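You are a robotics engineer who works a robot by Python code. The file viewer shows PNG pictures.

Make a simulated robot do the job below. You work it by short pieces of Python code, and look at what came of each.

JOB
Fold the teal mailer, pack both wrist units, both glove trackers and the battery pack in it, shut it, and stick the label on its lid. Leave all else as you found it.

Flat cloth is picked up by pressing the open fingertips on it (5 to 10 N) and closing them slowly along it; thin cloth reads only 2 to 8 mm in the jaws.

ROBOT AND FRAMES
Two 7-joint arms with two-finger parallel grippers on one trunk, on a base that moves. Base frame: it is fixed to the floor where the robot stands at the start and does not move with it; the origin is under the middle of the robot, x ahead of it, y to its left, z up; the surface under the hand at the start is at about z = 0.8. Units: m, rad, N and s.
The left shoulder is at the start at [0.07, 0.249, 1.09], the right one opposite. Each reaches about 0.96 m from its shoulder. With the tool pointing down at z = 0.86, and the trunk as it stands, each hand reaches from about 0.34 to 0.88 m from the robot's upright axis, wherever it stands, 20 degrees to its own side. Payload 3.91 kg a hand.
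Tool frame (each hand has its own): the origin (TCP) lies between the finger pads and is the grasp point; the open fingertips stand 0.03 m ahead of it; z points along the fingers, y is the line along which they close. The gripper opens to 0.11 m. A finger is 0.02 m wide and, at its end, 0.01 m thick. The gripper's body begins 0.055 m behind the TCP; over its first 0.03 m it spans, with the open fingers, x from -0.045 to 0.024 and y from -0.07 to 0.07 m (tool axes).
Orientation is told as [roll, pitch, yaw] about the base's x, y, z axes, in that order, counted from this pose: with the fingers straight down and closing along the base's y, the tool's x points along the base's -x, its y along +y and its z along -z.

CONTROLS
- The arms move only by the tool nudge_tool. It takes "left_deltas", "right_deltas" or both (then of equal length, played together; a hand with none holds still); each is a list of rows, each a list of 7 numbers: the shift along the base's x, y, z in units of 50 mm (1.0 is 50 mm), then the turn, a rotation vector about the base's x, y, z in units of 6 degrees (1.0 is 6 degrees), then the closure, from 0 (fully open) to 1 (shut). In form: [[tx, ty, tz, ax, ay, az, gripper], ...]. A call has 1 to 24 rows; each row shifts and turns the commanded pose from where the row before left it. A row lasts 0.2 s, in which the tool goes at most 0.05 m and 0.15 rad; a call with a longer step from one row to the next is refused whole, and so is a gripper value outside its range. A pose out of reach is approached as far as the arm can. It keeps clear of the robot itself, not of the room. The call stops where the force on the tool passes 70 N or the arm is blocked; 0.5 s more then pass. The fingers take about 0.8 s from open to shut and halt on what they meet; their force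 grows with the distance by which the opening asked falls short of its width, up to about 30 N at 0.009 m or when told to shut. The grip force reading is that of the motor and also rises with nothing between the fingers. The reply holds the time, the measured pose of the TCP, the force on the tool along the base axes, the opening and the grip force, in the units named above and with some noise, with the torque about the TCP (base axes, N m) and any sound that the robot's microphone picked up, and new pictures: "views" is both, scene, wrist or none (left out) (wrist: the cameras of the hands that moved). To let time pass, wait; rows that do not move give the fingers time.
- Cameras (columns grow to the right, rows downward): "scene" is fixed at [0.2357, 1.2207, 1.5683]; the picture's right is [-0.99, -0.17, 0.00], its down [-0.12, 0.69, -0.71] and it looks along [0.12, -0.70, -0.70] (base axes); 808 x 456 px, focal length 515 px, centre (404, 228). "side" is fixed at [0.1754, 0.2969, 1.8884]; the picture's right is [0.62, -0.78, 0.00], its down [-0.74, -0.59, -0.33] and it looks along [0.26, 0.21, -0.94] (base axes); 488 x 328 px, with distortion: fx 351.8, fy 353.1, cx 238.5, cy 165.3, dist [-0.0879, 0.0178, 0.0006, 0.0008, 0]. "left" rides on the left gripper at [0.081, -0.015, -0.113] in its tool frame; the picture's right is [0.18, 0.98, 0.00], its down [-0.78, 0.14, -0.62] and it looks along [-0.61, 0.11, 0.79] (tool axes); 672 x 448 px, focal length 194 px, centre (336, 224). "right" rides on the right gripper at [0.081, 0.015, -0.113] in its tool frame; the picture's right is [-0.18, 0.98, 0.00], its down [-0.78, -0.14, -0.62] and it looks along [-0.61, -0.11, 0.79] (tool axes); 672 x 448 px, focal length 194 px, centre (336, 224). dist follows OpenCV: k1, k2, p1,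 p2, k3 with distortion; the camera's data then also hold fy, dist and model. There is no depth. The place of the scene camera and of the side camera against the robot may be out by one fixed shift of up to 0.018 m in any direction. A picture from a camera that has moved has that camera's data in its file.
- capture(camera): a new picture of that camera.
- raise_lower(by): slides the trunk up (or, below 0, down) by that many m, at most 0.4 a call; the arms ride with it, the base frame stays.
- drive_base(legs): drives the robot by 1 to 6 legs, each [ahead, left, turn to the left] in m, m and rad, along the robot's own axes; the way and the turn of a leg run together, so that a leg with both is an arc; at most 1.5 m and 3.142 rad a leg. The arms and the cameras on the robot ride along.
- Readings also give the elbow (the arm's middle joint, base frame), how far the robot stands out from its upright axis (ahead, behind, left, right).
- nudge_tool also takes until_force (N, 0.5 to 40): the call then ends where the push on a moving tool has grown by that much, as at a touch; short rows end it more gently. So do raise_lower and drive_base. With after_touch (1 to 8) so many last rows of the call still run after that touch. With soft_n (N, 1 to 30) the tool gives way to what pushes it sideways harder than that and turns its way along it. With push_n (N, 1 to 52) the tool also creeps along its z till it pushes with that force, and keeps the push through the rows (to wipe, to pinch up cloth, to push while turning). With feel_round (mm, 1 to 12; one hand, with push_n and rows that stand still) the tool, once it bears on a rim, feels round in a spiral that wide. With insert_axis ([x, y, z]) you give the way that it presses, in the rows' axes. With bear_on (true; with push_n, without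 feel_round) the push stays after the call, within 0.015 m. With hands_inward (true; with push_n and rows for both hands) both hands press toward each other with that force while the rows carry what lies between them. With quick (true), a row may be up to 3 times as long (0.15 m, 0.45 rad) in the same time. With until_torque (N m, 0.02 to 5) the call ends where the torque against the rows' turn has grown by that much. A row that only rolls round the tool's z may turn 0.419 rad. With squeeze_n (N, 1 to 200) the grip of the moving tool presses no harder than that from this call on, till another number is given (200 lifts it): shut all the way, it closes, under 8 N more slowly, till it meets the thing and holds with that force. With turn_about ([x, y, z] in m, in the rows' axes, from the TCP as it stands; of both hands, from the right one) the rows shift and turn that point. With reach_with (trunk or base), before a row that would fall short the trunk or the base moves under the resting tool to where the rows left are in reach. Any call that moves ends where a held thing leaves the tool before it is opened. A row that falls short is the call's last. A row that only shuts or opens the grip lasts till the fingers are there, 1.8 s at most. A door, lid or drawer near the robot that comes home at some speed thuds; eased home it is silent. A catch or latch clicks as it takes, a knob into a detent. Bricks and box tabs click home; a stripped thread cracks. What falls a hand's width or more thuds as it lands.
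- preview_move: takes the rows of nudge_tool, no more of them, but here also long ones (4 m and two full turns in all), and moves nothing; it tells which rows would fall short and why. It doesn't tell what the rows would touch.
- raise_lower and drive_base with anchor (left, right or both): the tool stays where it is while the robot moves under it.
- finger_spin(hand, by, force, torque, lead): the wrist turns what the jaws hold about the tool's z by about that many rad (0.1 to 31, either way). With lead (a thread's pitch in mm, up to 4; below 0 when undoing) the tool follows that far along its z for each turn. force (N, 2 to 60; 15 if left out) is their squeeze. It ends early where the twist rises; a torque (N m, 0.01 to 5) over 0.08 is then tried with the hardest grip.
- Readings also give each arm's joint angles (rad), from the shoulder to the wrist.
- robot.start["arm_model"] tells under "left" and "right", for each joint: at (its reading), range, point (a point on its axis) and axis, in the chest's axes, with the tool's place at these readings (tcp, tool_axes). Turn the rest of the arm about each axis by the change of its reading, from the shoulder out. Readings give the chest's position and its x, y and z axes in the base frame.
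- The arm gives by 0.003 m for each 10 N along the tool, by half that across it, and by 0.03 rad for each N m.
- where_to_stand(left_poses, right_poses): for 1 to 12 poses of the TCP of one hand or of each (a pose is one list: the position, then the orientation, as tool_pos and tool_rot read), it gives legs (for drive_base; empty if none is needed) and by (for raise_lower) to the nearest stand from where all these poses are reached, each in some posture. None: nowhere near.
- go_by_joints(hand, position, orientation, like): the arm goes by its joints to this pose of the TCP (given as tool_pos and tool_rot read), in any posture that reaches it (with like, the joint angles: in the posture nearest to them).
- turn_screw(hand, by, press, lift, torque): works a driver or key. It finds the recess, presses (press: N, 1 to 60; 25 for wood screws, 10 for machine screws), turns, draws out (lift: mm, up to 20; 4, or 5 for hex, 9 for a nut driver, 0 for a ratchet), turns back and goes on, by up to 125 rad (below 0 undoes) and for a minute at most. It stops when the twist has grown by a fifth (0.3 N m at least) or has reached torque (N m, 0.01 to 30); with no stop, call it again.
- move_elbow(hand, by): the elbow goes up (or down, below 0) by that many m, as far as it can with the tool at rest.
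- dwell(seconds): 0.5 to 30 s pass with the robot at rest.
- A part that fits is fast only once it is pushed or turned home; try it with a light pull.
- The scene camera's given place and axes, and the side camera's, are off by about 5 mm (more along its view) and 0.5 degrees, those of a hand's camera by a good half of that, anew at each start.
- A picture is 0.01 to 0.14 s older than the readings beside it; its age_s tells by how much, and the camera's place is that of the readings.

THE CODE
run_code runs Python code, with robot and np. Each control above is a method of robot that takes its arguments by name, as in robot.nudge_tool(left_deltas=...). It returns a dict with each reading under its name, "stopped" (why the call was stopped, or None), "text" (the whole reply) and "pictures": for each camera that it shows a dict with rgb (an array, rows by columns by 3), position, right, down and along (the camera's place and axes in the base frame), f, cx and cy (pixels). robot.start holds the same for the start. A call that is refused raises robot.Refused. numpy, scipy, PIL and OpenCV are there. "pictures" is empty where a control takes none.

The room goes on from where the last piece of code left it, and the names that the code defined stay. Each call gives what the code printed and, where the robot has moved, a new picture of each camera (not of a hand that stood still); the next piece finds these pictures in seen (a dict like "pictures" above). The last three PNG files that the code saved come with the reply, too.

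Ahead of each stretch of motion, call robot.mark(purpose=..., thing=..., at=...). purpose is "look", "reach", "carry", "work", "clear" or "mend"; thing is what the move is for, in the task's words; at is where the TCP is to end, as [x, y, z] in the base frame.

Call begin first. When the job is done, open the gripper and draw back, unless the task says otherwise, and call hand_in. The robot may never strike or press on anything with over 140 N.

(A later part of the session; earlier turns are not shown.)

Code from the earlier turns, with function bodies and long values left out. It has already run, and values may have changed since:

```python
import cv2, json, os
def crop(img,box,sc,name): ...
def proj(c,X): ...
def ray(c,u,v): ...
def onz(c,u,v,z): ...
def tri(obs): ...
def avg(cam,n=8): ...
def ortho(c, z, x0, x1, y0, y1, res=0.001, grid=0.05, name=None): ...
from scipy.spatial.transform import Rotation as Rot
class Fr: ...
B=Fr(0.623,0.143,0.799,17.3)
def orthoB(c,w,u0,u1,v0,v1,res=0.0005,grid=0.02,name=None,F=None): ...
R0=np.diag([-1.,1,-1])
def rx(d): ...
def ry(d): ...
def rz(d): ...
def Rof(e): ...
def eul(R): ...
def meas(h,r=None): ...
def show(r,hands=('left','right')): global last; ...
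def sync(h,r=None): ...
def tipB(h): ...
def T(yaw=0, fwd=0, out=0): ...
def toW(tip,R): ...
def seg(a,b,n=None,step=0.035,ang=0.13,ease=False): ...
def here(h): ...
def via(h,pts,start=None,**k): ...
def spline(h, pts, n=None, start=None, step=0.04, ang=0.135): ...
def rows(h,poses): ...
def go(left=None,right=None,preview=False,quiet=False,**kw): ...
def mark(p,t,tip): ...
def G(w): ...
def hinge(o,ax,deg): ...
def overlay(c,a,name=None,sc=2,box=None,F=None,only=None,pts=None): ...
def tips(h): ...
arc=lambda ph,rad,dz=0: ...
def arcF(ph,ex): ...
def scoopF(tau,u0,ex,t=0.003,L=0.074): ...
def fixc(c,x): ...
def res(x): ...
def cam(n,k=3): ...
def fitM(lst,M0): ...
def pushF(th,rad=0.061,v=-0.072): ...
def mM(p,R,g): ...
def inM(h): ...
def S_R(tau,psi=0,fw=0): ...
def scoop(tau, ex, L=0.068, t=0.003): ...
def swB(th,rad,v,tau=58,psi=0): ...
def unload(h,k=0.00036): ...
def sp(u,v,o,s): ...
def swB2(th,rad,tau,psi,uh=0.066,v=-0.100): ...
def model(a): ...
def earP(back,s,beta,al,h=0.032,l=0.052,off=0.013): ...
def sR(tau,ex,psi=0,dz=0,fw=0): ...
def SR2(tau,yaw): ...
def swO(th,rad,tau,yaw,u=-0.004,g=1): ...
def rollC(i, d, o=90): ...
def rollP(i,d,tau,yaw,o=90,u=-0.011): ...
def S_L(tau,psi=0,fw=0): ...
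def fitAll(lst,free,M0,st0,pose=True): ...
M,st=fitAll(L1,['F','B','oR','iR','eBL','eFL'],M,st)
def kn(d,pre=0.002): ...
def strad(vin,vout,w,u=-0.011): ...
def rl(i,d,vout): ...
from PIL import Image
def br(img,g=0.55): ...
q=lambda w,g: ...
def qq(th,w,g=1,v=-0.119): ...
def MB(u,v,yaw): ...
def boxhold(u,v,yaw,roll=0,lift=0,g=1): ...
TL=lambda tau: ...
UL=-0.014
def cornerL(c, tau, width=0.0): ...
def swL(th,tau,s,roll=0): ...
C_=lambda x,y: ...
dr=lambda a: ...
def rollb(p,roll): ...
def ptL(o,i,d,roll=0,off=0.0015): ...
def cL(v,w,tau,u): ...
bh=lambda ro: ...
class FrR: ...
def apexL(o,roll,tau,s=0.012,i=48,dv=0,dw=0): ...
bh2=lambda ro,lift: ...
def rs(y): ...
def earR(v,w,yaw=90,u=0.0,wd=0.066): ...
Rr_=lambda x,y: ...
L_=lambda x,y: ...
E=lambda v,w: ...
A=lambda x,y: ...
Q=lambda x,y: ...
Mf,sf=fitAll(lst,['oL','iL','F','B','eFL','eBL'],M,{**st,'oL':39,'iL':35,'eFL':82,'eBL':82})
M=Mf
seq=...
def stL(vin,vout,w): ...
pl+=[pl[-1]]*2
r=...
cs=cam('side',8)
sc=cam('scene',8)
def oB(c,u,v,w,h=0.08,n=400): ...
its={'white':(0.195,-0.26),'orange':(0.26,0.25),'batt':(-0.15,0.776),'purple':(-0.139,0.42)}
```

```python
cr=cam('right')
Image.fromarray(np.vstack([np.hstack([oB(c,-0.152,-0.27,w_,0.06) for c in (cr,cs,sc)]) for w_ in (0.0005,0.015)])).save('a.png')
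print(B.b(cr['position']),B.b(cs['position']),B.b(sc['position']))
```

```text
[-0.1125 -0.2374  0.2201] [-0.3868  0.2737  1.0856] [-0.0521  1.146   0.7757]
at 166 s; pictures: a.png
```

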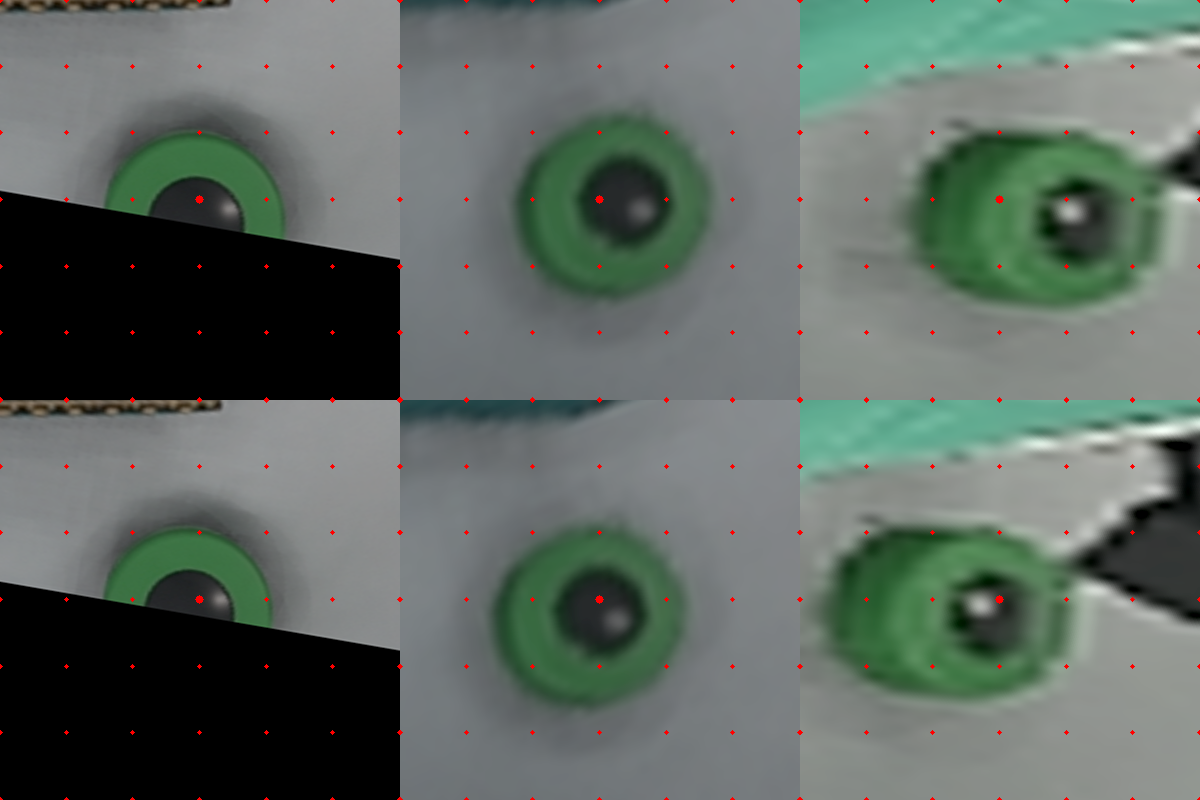

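```python
HL=np.array([-0.0143,0.1190,0.012])
def holdL(u,v,yaw,g=1,dw=0): return (np.array([u,v,0])+rz(yaw)@HL+[0,0,dw],rz(yaw)@T(),g)
u0,v0,y0=*B.b(M.o)[:2],M.deg-17.3
GRN=np.array([-0.1556,-0.2664])
pl=[holdL(u0,v0,y0)]*2+spline('left',[holdL(-0.017,-0.05,0)],n=5,start=holdL(u0,v0,y0))
pr=spline('right',[((-0.029,-0.254,0.090),T(),1),((-0.09,-0.262,0.10),T(),G(0.04)),((*GRN,0.06),T(),G(0.072))],n=7)
mark('carry','mailer',pl[-1][0])
r=go(left=pl,right=pr,quiet=True)
M=MB(-0.017,-0.05,0)
eL=lambda v,w,wd:mM((-0.013,v,w),T(),G(wd))
pl=[eL(0.119,0.013,0.024),eL(0.119,0.045,0.024),eL(0.119,0.075,0.024),eL(0.1185,0.090,0.016),eL(0.1175,0.087,0),eL(0.1175,0.081,0),eL(0.1175,0.076,0),eL(0.1175,0.070,0),eL(0.1175,0.070,0)]
mark('work','left wall of the mailer',pl[-1][0])
r=go(left=pl); show(r,('right',)); cl=cam('left'); cr=cam('right')
crop(br(cl['rgb']),(250,60,430,250),5,'a.png'); Image.fromarray(oB(cr,*GRN,0.014,0.06,600)).save('b.png')
```

```text
t 170.3 stopped: None
  left tip [-0.0309  0.0668  0.0795] rpy [-0.1 -0.2 -0.2] F [ 1.1 -0.6 20.6] T [0.02 0.08 0.06] w 0.0 23.5 q [ 1.53  0.39 -1.5   1.81  1.55 -1.63  1.41]
  > left joints allow a turn about the tool's z of: [4.363, -1.571]
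  > heard: click, click
t 170.3 stopped: None
  right tip [-0.1572 -0.2673  0.0594] rpy [-0.2 -0.3 -0.2] F [-0.4 -0.2 -0.7] T [-0.   -0.01  0.01] w 0.0723 0.0 q [ 1.38  1.27 -1.38  2.36 -1.62  1.62 -2.05]
  > left joints allow a turn about the tool's z of: [4.363, -1.571]
  > heard: click, click
at 171 s; pictures: scene, right, left, side, a.png, b.png
```

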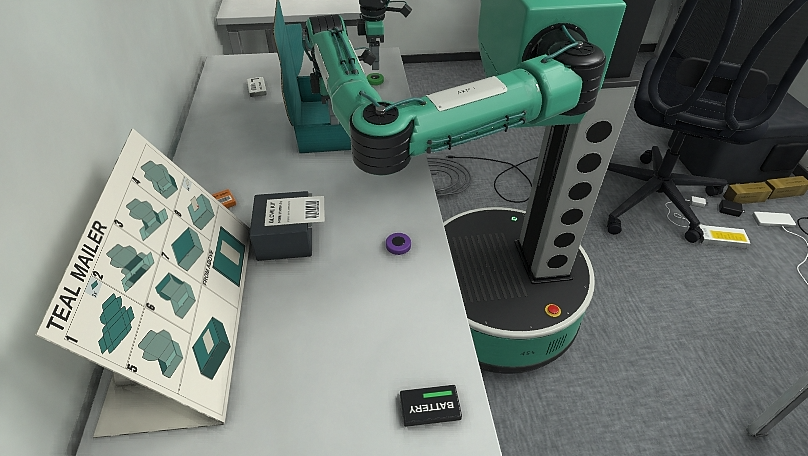

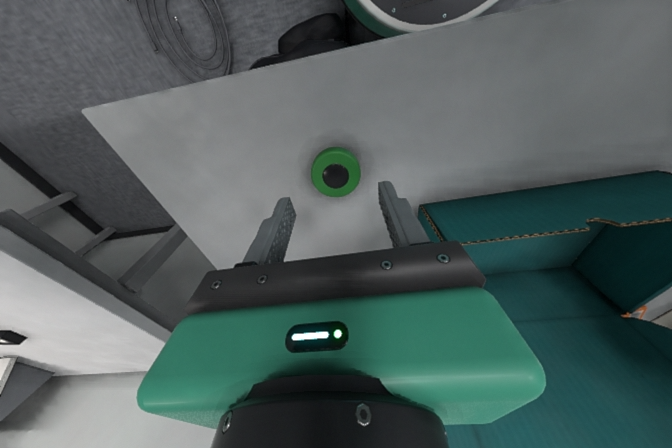

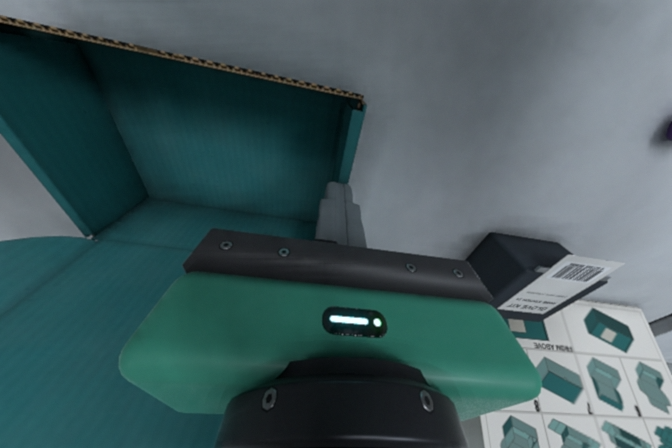

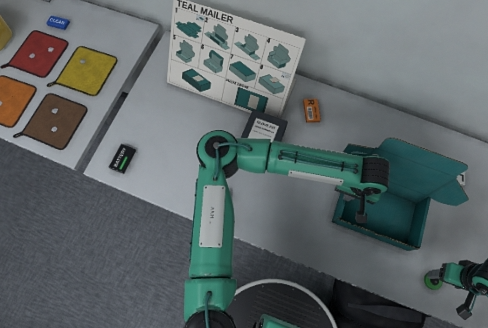

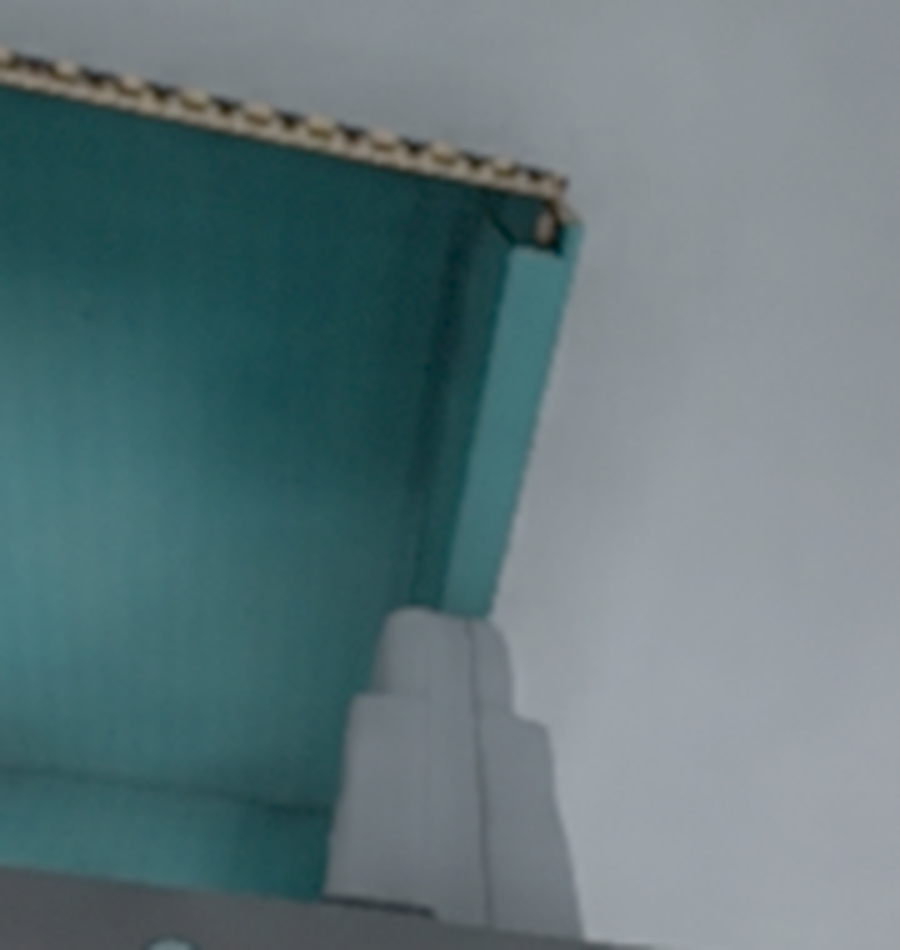

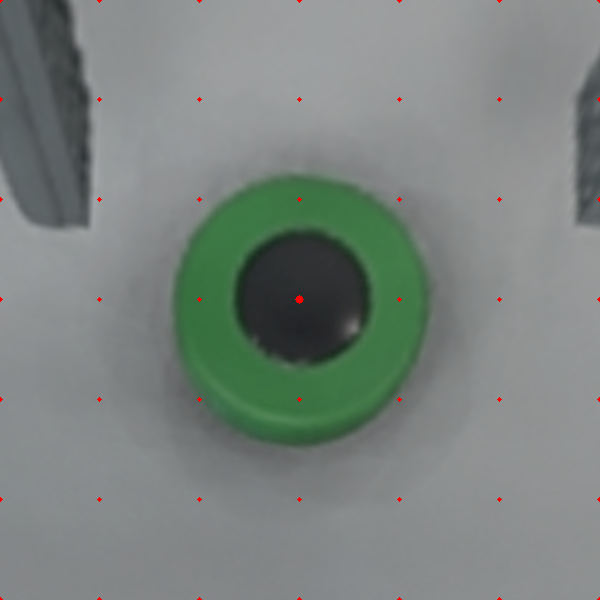

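```python
BAT=np.array([-0.150,0.773])
pl=via('left',[((-0.031,0.067,0.088),T(),1,1)])
pl+=spline('left',[((-0.075,0.16,0.112),T(0,3),0.9),((-0.14,0.45,0.105),T(0,8),0.6),((-0.163,0.73,0.08),T(0,8),G(0.076)),((-0.166,0.773,0.055),T(0,8),G(0.076))],start=pl[-1],step=0.044)
gp=np.array([-0.1553,-0.2663])
pr=via('right',[((*gp,0.025),T(),G(0.068),2),((*gp,0.0035),T(),G(0.064),2),((*gp,0.0035),T(),G(0.044),2),((*gp,0.0035),T(),G(0.044),2)])
print(len(pl),len(pr))
pr2=spline('right',[((gp[0]+0.002,gp[1]+0.004,0.05),T(),G(0.044)),((-0.125,-0.215,0.10),T(),G(0.044)),((-0.062,-0.105,0.098),T(),G(0.044))],start=pr[-1],n=len(pl)-len(pr))
r=go(left=pl,right=pr+pr2,preview=True)
if 'every row' in r['text']:
    mark('reach','green glove tracker',pr[-1][0])
    r=go(left=pl[:len(pr)],right=pr)
    if r['right_gripper_width']>0.046 and not r['stopped']:
        mark('carry','green glove tracker',(-0.057,-0.095,0.0065))
        r=go(left=pl[len(pr):],right=pr2)
        cl=cam('left'); cr=cam('right'); cs=cam('side')
        Image.fromarray(np.hstack([oB(cl,*BAT,w_,0.08,600) for w_ in (0.0005,0.017)])).save('a.png')
        overlay(cr,{**st,'oL':90,'iL':180,'eFL':90,'eBL':90},'b.png',2,F=M,only=['oL','iL','oR','iR','F','B','floor'])
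```

```text
19 8
19 rows; every row is in reach
t 173.5 stopped: None
  left tip [-0.1224  0.3324  0.1081] rpy [ 0.2 -5.5 -0.2] F [-0.3 -0.2 -0.2] T [0.02 0.04 0.  ] w 0.0313 0.1 q [ 1.54  1.18 -1.4   2.31  1.56 -1.64  1.13]
  right tip [-0.158  -0.2657  0.0036] rpy [-0.7 -0.4 -0.2] F [0.2 0.6 1.7] T [ 0.    0.   -0.03] w 0.0505 18.0 q [ 1.26  1.26 -1.45  2.34 -1.77  1.52 -2.06]
  > left joints allow a turn about the tool's z of: [4.014, -1.745]
  > right joints allow a turn about the tool's z of: [5.061, -0.873]
t 176.8 stopped: None
  left tip [-0.1674  0.7734  0.054 ] rpy [ 0.3 -7.6 -0.1] F [ 0.1  0.3 -0.5] T [-0.01 -0.01  0.03] w 0.076 0.0 q [ 1.48  1.79 -1.54  1.63  1.61 -1.38 -0.18]
  right tip [-0.0641 -0.1031  0.0964] rpy [-0.7 -0.4 -0.2] F [ 0.   0.8 -0.1] T [-0.    0.02 -0.01] w 0.0505 17.7 q [ 1.47  0.72 -1.37  2.05 -1.59  1.74 -1.81]
  > left joints allow a turn about the tool's z of: [2.793, -3.142]
  > right joints allow a turn about the tool's z of: [4.712, -1.047]
at 177 s; pictures: scene, right, left, side, a.png, b.png
```

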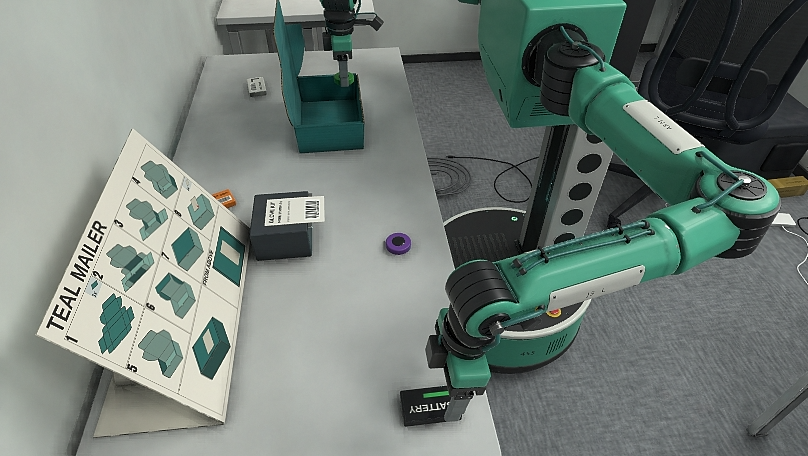

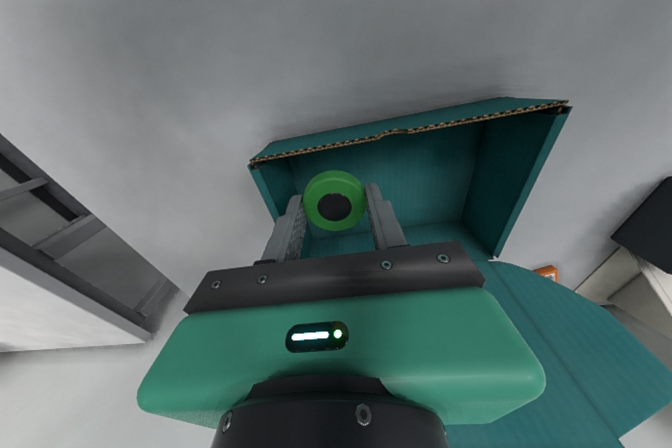

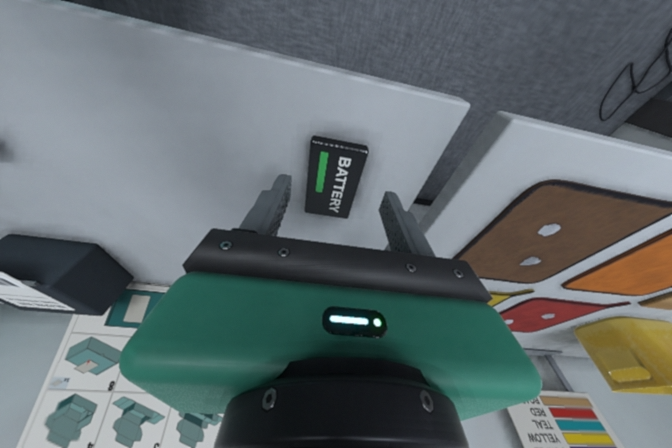

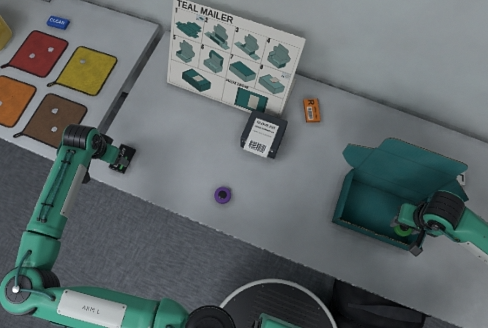

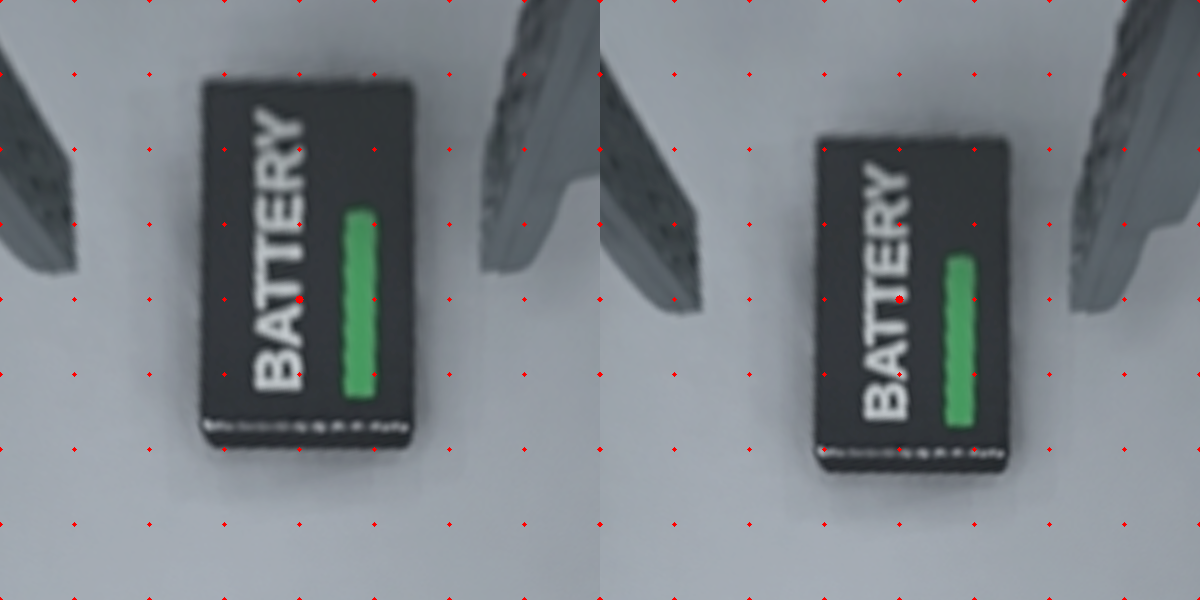

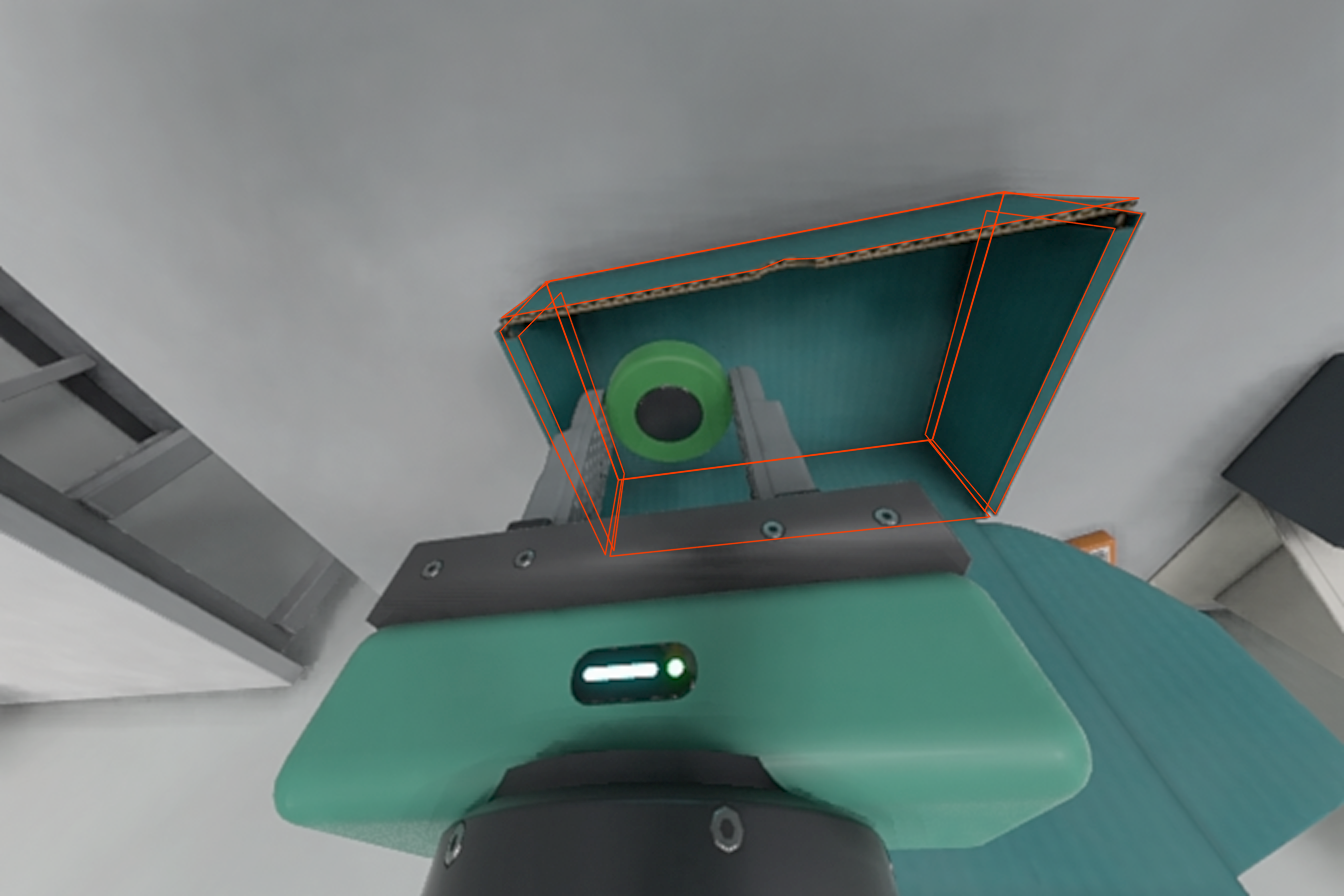

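```python
TT=lambda yaw,f=8:rz(yaw)@ry(-f)@R0
bp=np.array([-0.156,0.770])
pl=via('left',[((*bp,0.022),TT(0),G(0.070),2),((*bp,0.005),TT(0),G(0.066),2),((*bp,0.005),TT(0),G(0.044),2),((*bp,0.005),TT(0),G(0.044),2)])
PG=(-0.0415,-0.036)
pr=via('right',[(*mM((*PG,0.065),T(),G(0.044)),1),(*mM((*PG,0.016),T(),G(0.044)),2),(*mM((*PG,0.0065),T(),G(0.044)),2),(*mM((*PG,0.0065),T(),G(0.060)),1),(*mM((*PG,0.0065),T(),G(0.060)),1),(*mM((*PG,0.03),T(),G(0.060)),1)])
WH=np.array([0.1904,-0.2538]); yw=-80.5
wp=WH+(rz(yw)@[-0.016,0,0])[:2]
pr2=spline('right',[((-0.058,-0.092,0.095),T(),G(0.062)),((-0.05,-0.20,0.105),TT(-5,2),G(0.065)),((0.0,-0.32,0.10),TT(-18,4),G(0.07)),((0.10,-0.335,0.085),TT(-42,6),G(0.07)),((0.165,-0.295,0.07),TT(-66),G(0.072)),((*wp,0.055),TT(yw),G(0.072))],start=pr[-1],step=0.044)
gB=G(0.044)
pl2=spline('left',[((-0.156,0.76,0.04),TT(0),gB),((-0.14,0.55,0.10),TT(0),gB),((-0.10,0.25,0.115),TT(0),gB),((-0.03,0.02,0.112),TT(0),gB),mM((0.016,0.0,0.095),TT(0),gB)],start=pl[-1],step=0.044)
print(len(pl),len(pr),len(pl2),len(pr2))
r=go(left=pl,right=pr,preview=True); r2=go(left=pl2,right=pr2,preview=True) if False else None
r=go(left=pl+pl2,right=pr+pr2,preview=True)
if 'every row' in r['text']:
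    mark('reach','battery pack',pl[-1][0])
    r=go(left=pl,right=pr)
    if r['left_gripper_width']>0.047 and not r['stopped']:
        mark('carry','battery pack',mM((0.021,0,0.0075),T(),0)[0])
        r=go(left=pl2,right=pr2)
        cl=cam('left'); cr=cam('right'); cs=cam('side')
        Image.fromarray(np.hstack([oB(cr,*WH,w_,0.08,600) for w_ in (0.0005,0.017)])).save('a.png')
        overlay(cl,{**st,'oL':90,'iL':180,'eFL':90,'eBL':90},'b.png',2,F=M,only=['oL','iL','oR','iR','F','B','floor'])
```

```text
8 8 21 16
8 rows; every row is in reach
29 rows; every row is in reach
t 180.0 stopped: None
  left tip [-0.1563  0.769   0.0047] rpy [-0.2 -7.4  0. ] F [0.3 0.6 0.2] T [0.02 0.04 0.03] w 0.0543 30.1 q [ 1.42  1.76 -1.62  1.6   1.62 -1.24 -0.17]
  right tip [-0.061  -0.0861  0.03  ] rpy [-0.8 -0.4 -0.2] F [-0.3 -0.3 -0.1] T [0.03 0.02 0.  ] w 0.0603 0.1 q [ 1.38  0.68 -1.45  2.02 -1.72  1.64 -1.8 ]
  > left joints allow a turn about the tool's z of: [2.793, -3.142]
  > right joints allow a turn about the tool's z of: [4.887, -1.222]
Traceback (most recent call last):
  File "code96", line 20, in <module>
    r=go(left=pl2,right=pr2)
  File "code8", line 62, in go
    r=robot.nudge_tool(**a,**kw)
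Refused: row 1 steps farther than a row can; nothing moved
at 180 s; pictures: scene, right, left, side
```

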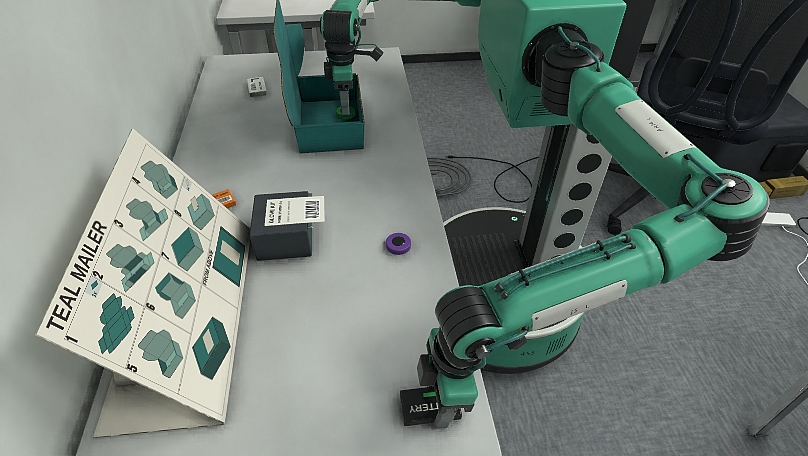

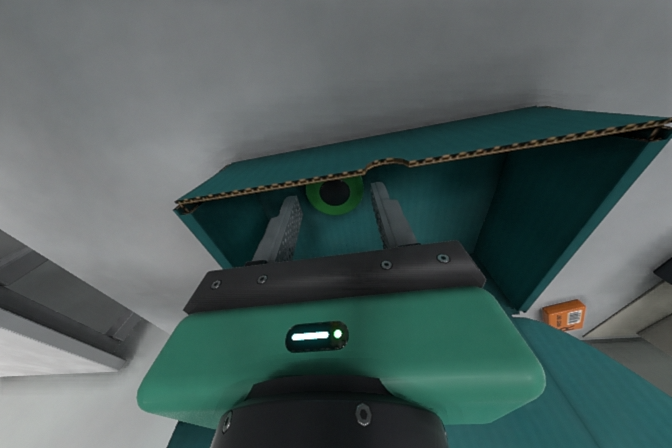

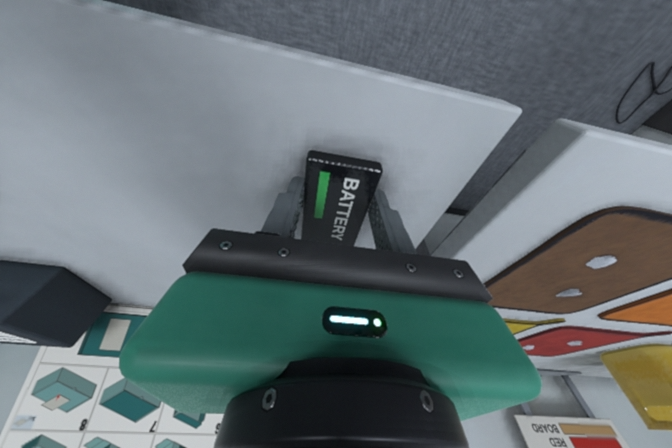

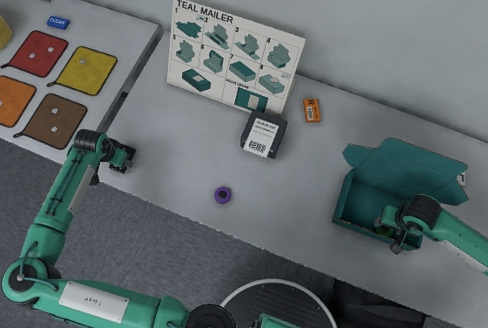

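```python
def okrows(P,start):
    Q=[start]+list(P)
    for a,b in zip(Q[:-1],Q[1:]):
        if np.linalg.norm((np.array(b[0])-0.03*b[1][:,2])-(np.array(a[0])-0.03*a[1][:,2]))>0.0485 or Rot.from_matrix(b[1]@a[1].T).magnitude()>0.146: return False
    return True
def sp(h,pts,start=None,n=None,step=0.044,ang=0.14):
    s0=start or here(h); P=spline(h,pts,n=n,start=s0,step=step,ang=ang)
    while not okrows(P,s0): P=spline(h,pts,n=len(P)+1,start=s0,step=step,ang=ang)
    return P
pr2=sp('right',[((-0.058,-0.092,0.095),T(),G(0.062)),((-0.05,-0.20,0.105),TT(-5,2),G(0.065)),((0.0,-0.32,0.10),TT(-18,4),G(0.07)),((0.10,-0.335,0.085),TT(-42,6),G(0.07)),((0.165,-0.295,0.07),TT(-66),G(0.072)),((*wp,0.055),TT(yw),G(0.072))],n=20)
pl2=sp('left',[((-0.156,0.76,0.04),TT(0),gB),((-0.14,0.55,0.10),TT(0),gB),((-0.10,0.25,0.115),TT(0),gB),((-0.03,0.02,0.112),TT(0),gB),mM((0.016,0.0,0.095),TT(0),gB)])
print(len(pl2),len(pr2))
mark('carry','battery pack',mM((0.021,0,0.0075),T(),0)[0])
r=go(left=pl2,right=pr2)
cl=cam('left'); cr=cam('right'); cs=cam('side')
Image.fromarray(np.hstack([oB(cr,*WH,w_,0.08,600) for w_ in (0.0005,0.017)])).save('a.png')
overlay(cl,{**st,'oL':90,'iL':180,'eFL':90,'eBL':90},'b.png',2,F=M,only=['oL','iL','oR','iR','F','B','floor'])
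```

```text
22 20
t 185.6 stopped: None
  left tip [-0.0006 -0.0512  0.0944] rpy [ 0.1 -7.6  0. ] F [-0.7  0.4 -1.1] T [-0.    0.05  0.02] w 0.0543 29.9 q [ 1.57  0.1  -1.51  1.58  1.44 -1.62  1.48]
  right tip [ 0.1864 -0.239   0.0541] rpy [ -0.5  -8.  -80.7] F [0.3 0.  0.3] T [ 0.04 -0.02 -0.04] w 0.072 0.0 q [ 1.46  0.55 -1.39  1.16 -1.84  1.7  -1.14]
  > left joints allow a turn about the tool's z of: [4.363, -1.571]
  > right joints allow a turn about the tool's z of: [4.363, -1.745]
at 186 s; pictures: scene, right, left, side, a.png, b.png
```

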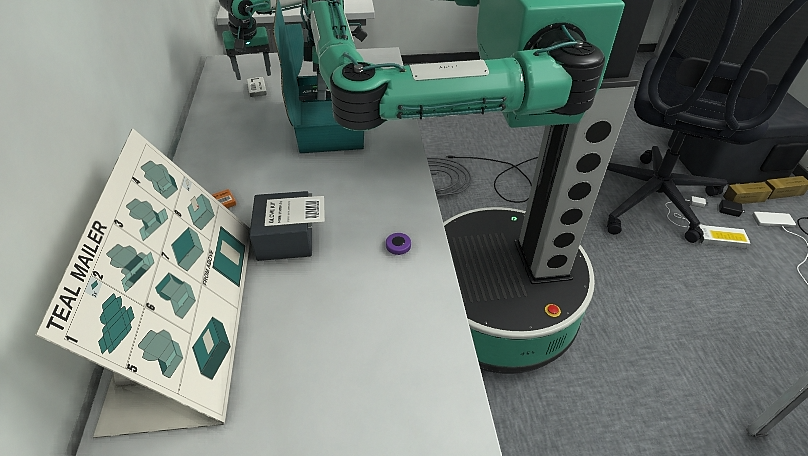

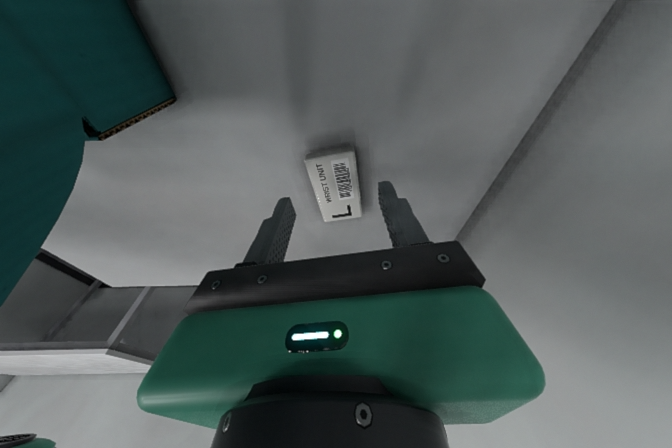

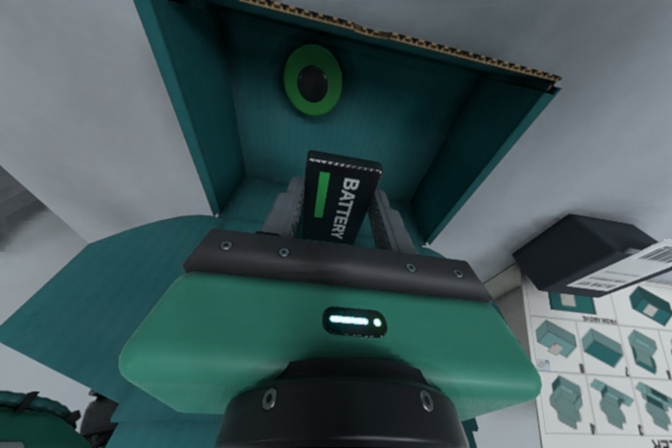

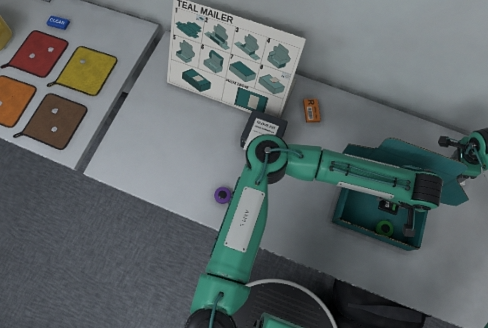

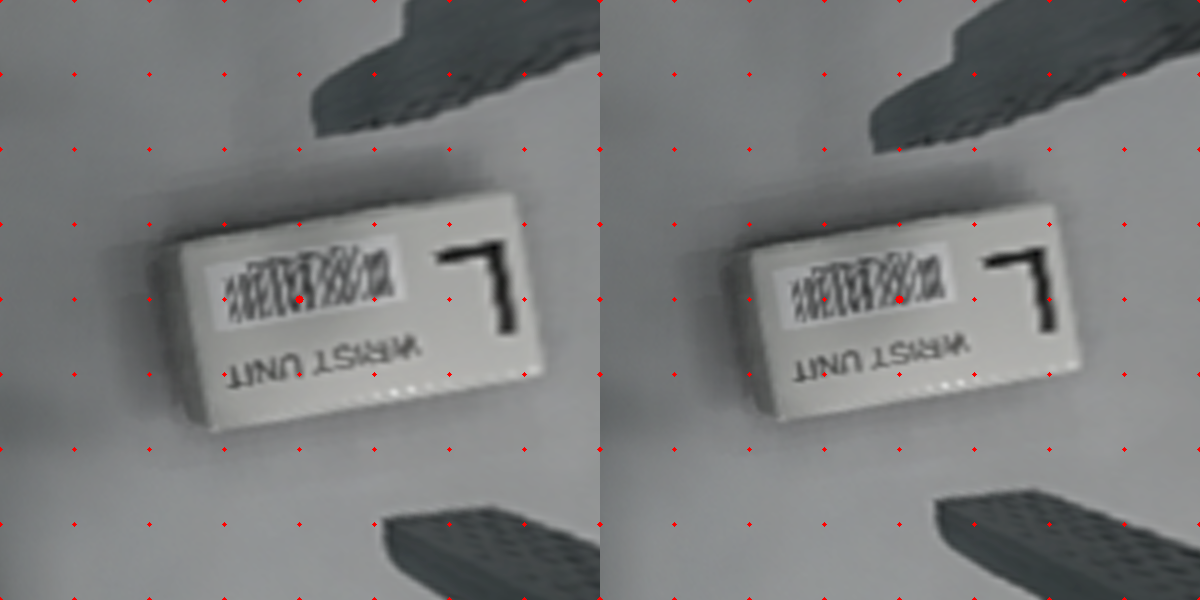

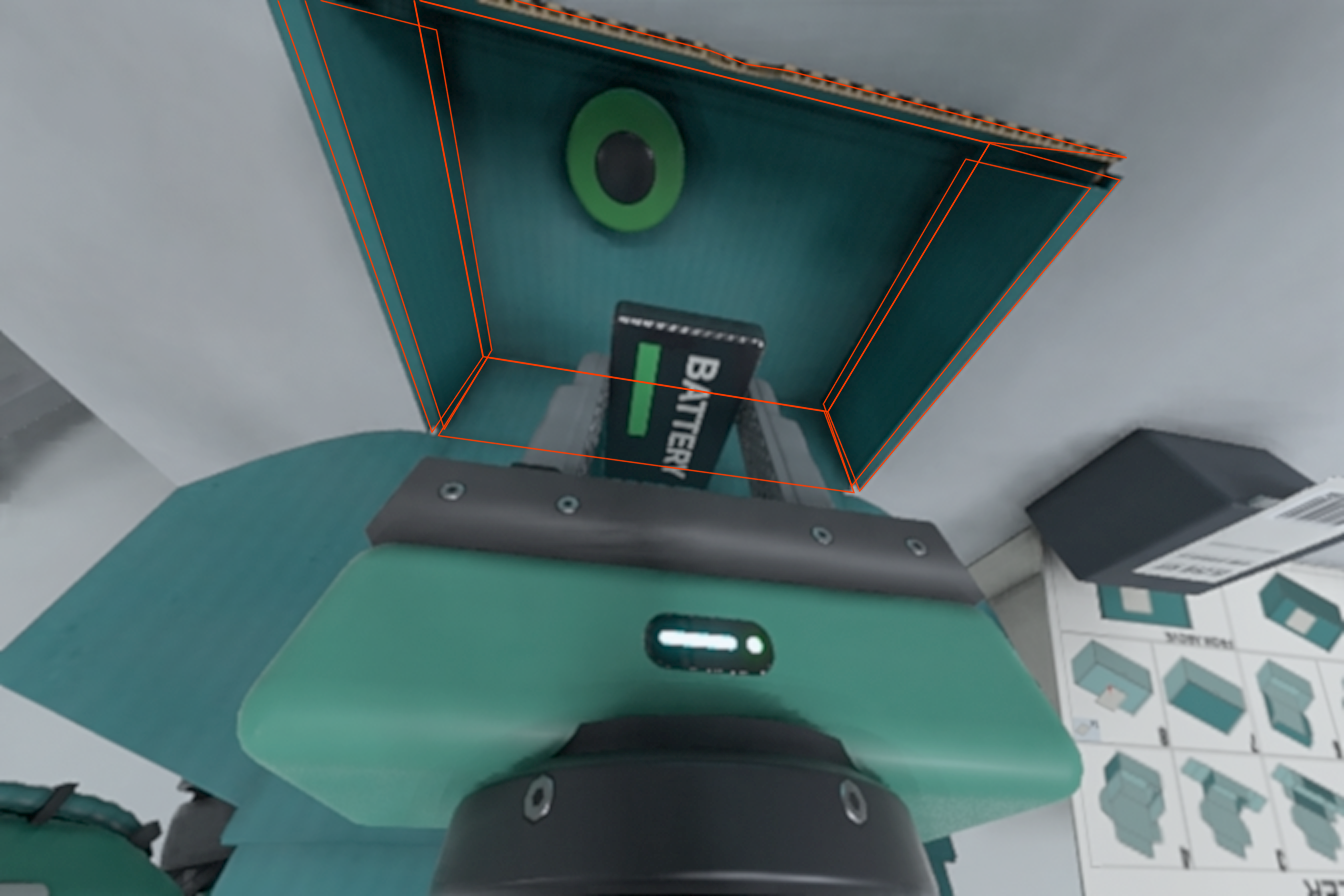

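```python
print(M.b(onz(cl,313,83,0.7995+0.019)), M.b(onz(cl,313,115.5,0.7995+0.016)))
PB=(0.019,0.0)
wp=np.array([0.1867,-0.2498]); yw=-81
pl=via('left',[(*mM((*PB,0.055),TT(0),gB),1),(*mM((*PB,0.018),TT(0),gB),2),(*mM((*PB,0.008),TT(0),gB),2),(*mM((*PB,0.008),TT(0),G(0.062)),1),(*mM((*PB,0.008),TT(0),G(0.062)),1),(*mM((PB[0]-0.003,0,0.032),TT(0),G(0.062)),1)])
gW=G(0.039)
pr=via('right',[((*wp,0.022),TT(yw),G(0.064),2),((*wp,0.005),TT(yw),G(0.060),2),((*wp,0.005),TT(yw),gW,2),((*wp,0.005),TT(yw),gW,2)])
mark('carry','battery pack',mM((*PB,0.008),T(),0)[0])
r=go(left=pl,right=pr)
OR=np.array([0.246,0.250]); yo=23.3
op=OR+(rz(yo)@[-0.018,0,0])[:2]
pl2=sp('left',[mM((0.005,0.004,0.10),TT(0),G(0.064)),((-0.025,0.08,0.11),TT(0),G(0.068)),((0.01,0.205,0.10),TT(3),G(0.07)),((0.12,0.225,0.085),TT(12),G(0.07)),((*op,0.055),TT(yo),G(0.07))])
PW=(0.021,-0.068)
pr2=sp('right',[((0.184,-0.262,0.035),TT(-78),gW),((0.16,-0.30,0.065),TT(-64),gW),((0.09,-0.34,0.09),TT(-40),gW),((-0.02,-0.325,0.105),TT(-16),gW),((-0.055,-0.22,0.11),TT(-3),gW),((-0.03,-0.135,0.105),TT(0),gW),mM((0.014,-0.068,0.092),TT(0),gW)])
print(len(pl2),len(pr2))
r=go(left=pl2,right=pr2,preview=True)
cl=cam('left'); cr=cam('right')
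```

```text
[-0.0451 -0.0366  0.019 ] [-0.0181 -0.0344  0.016 ]
t 188.8 stopped: None
  left tip [-0.0013 -0.05    0.0303] rpy [ 0.1 -7.8 -0.1] F [-0.1 -1.   0.1] T [ 0.    0.01 -0.01] w 0.0624 0.1 q [ 1.49  0.1  -1.57  1.58  1.35 -1.55  1.48]
  right tip [ 0.1851 -0.2492  0.0036] rpy [ -0.7  -8.2 -81.2] F [-0.6 -0.5  0.3] T [-0.03 -0.01  0.  ] w 0.0469 24.8 q [ 1.39  0.56 -1.41  1.15 -1.86  1.63 -1.15]
  > left joints allow a turn about the tool's z of: [4.363, -1.571]
  > right joints allow a turn about the tool's z of: [4.538, -1.745]
15 15
15 rows; every row is in reach
at 189 s; pictures: scene, right, left, side
```

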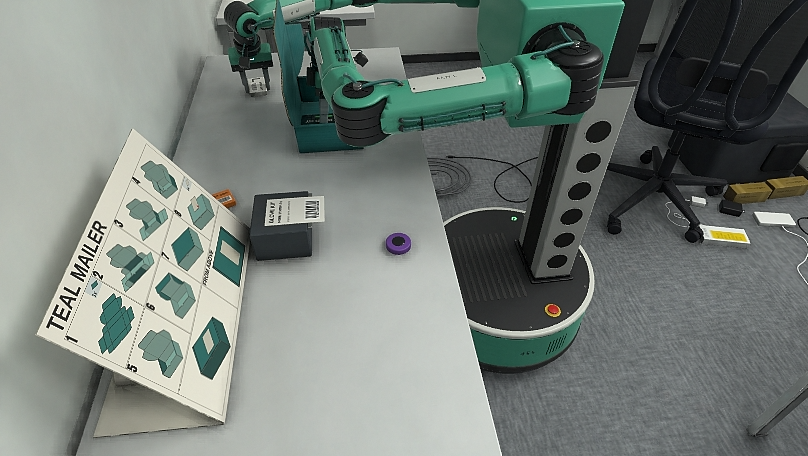

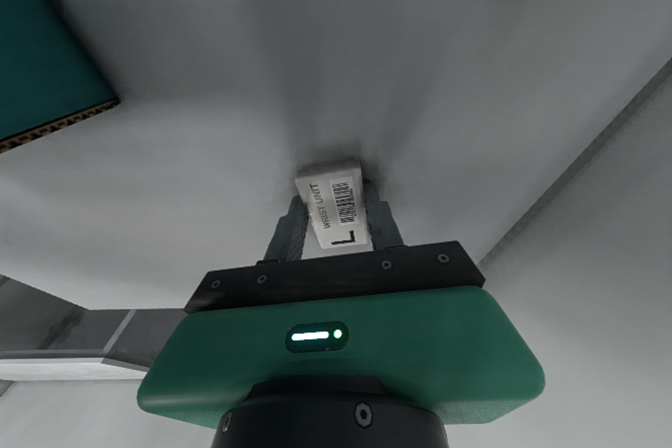

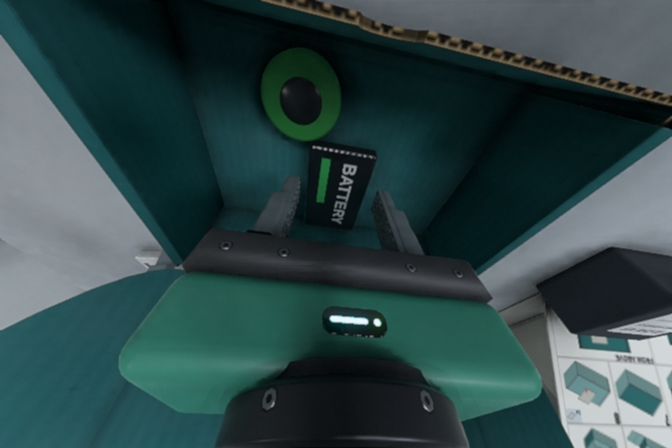

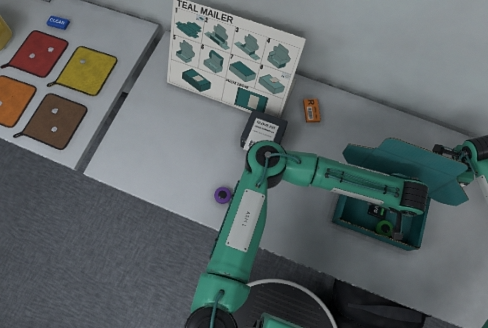

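```python
cs=cam('side',5); sc=cam('scene',5)
X,e=tri([(cs,917/3,115/3),(sc,265/2,258/2)]); TR=B.b(X); print('top right',TR,e)
X,e=tri([(cs,501/3,247/3),(sc,448/2,847/2)]); BL_=B.b(X); print('bottom left',BL_,e)
crop(br(cs['rgb'],0.8),(255,25,335,140),10,'a.png'); crop(br(sc['rgb'],0.8),(190,160,290,270),10,'b.png')
print(B.b(onz(cs,848/3,345/3,0.7995)))
```

```text
top right [0.3102 0.3394 0.2707] [array([-0.,  0.]), array([-0., -0.])]
bottom left [0.168  0.763  0.0072] [array([ 0.3, -0.4]), array([1.2, 0.3])]
[0.1982 0.3365 0.0005]
at 189 s; pictures: a.png, b.png
```

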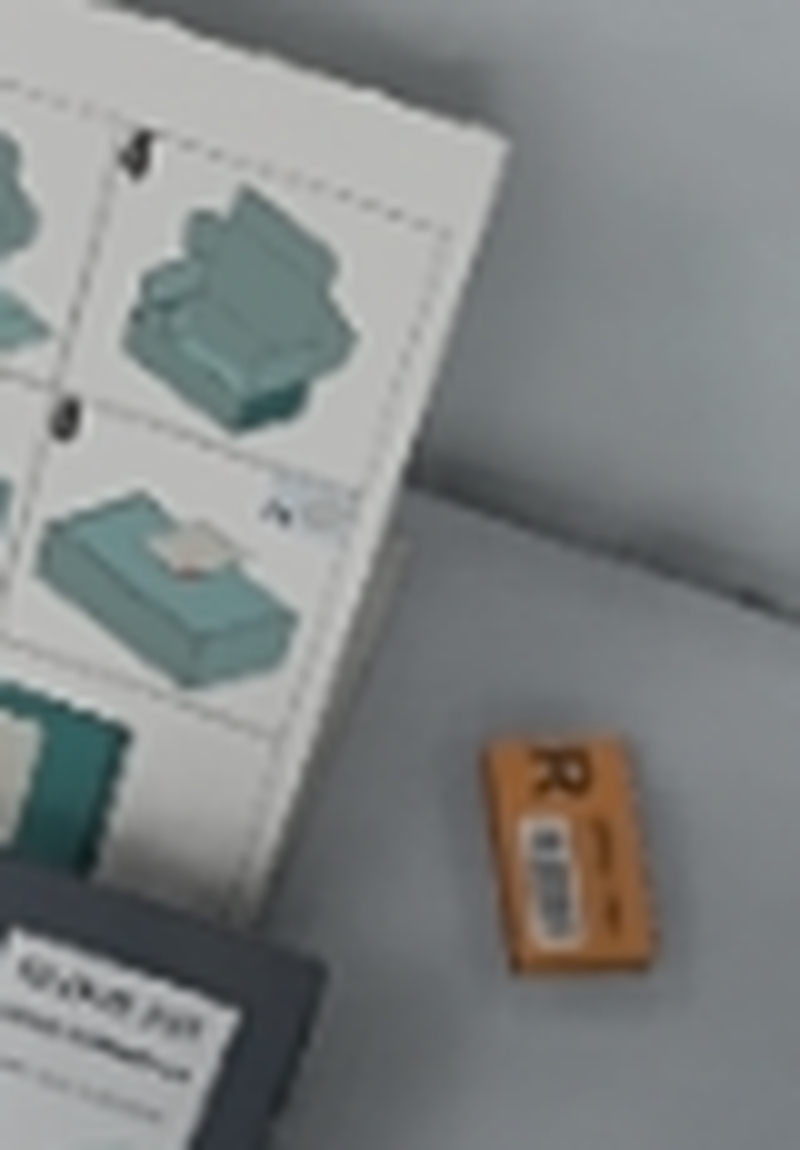

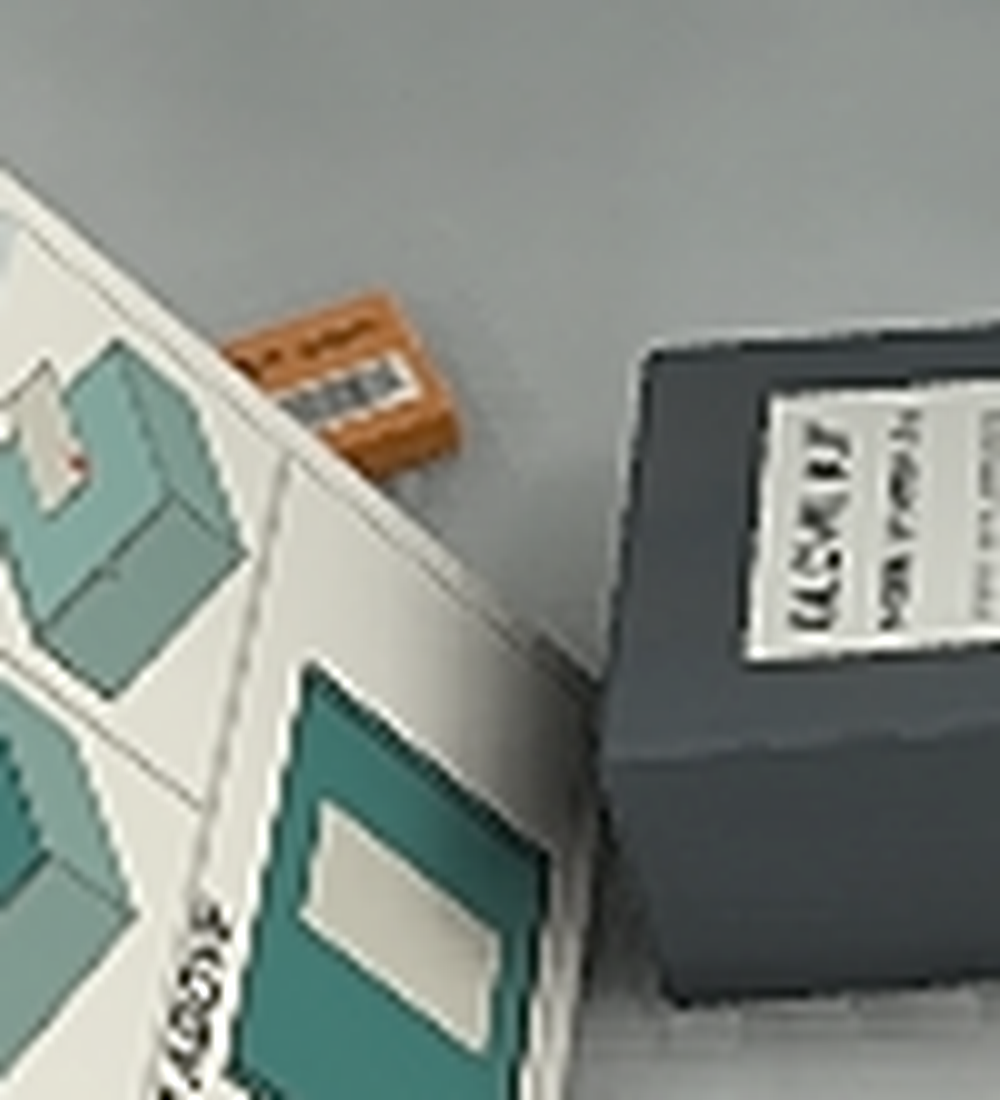

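```python
mark('carry','white wrist unit',mM((*PW,0.008),T(),0)[0])
r=go(left=pl2,right=pr2)
cl=cam('left'); cr=cam('right')
Image.fromarray(np.hstack([oB(cl,*OR,w_,0.08,600) for w_ in (0.0005,0.014)])).save('a.png')
overlay(cr,{**st,'oL':90,'iL':180,'eFL':90,'eBL':90},'b.png',2,F=M,only=['oL','iL','oR','iR','F','B','floor'])
```

```text
t 192.9 stopped: None
  left tip [0.2302 0.2434 0.0526] rpy [ 0.2 -7.7 23. ] F [-0.2  0.4 -0.7] T [-0.03  0.01  0.03] w 0.0695 0.0 q [ 1.51  0.4  -1.48  1.03  1.37 -1.52  1.03]
  right tip [-0.0028 -0.1184  0.0924] rpy [-0.6 -8.1 -0.6] F [ 0.5 -0.1 -1. ] T [-0.    0.02  0.01] w 0.0469 25.1 q [ 1.46  0.73 -1.38  1.98 -1.74  1.67 -1.91]
  > left joints allow a turn about the tool's z of: [4.014, -1.92]
  > right joints allow a turn about the tool's z of: [4.887, -1.047]
at 193 s; pictures: scene, right, left, side, a.png, b.png
```

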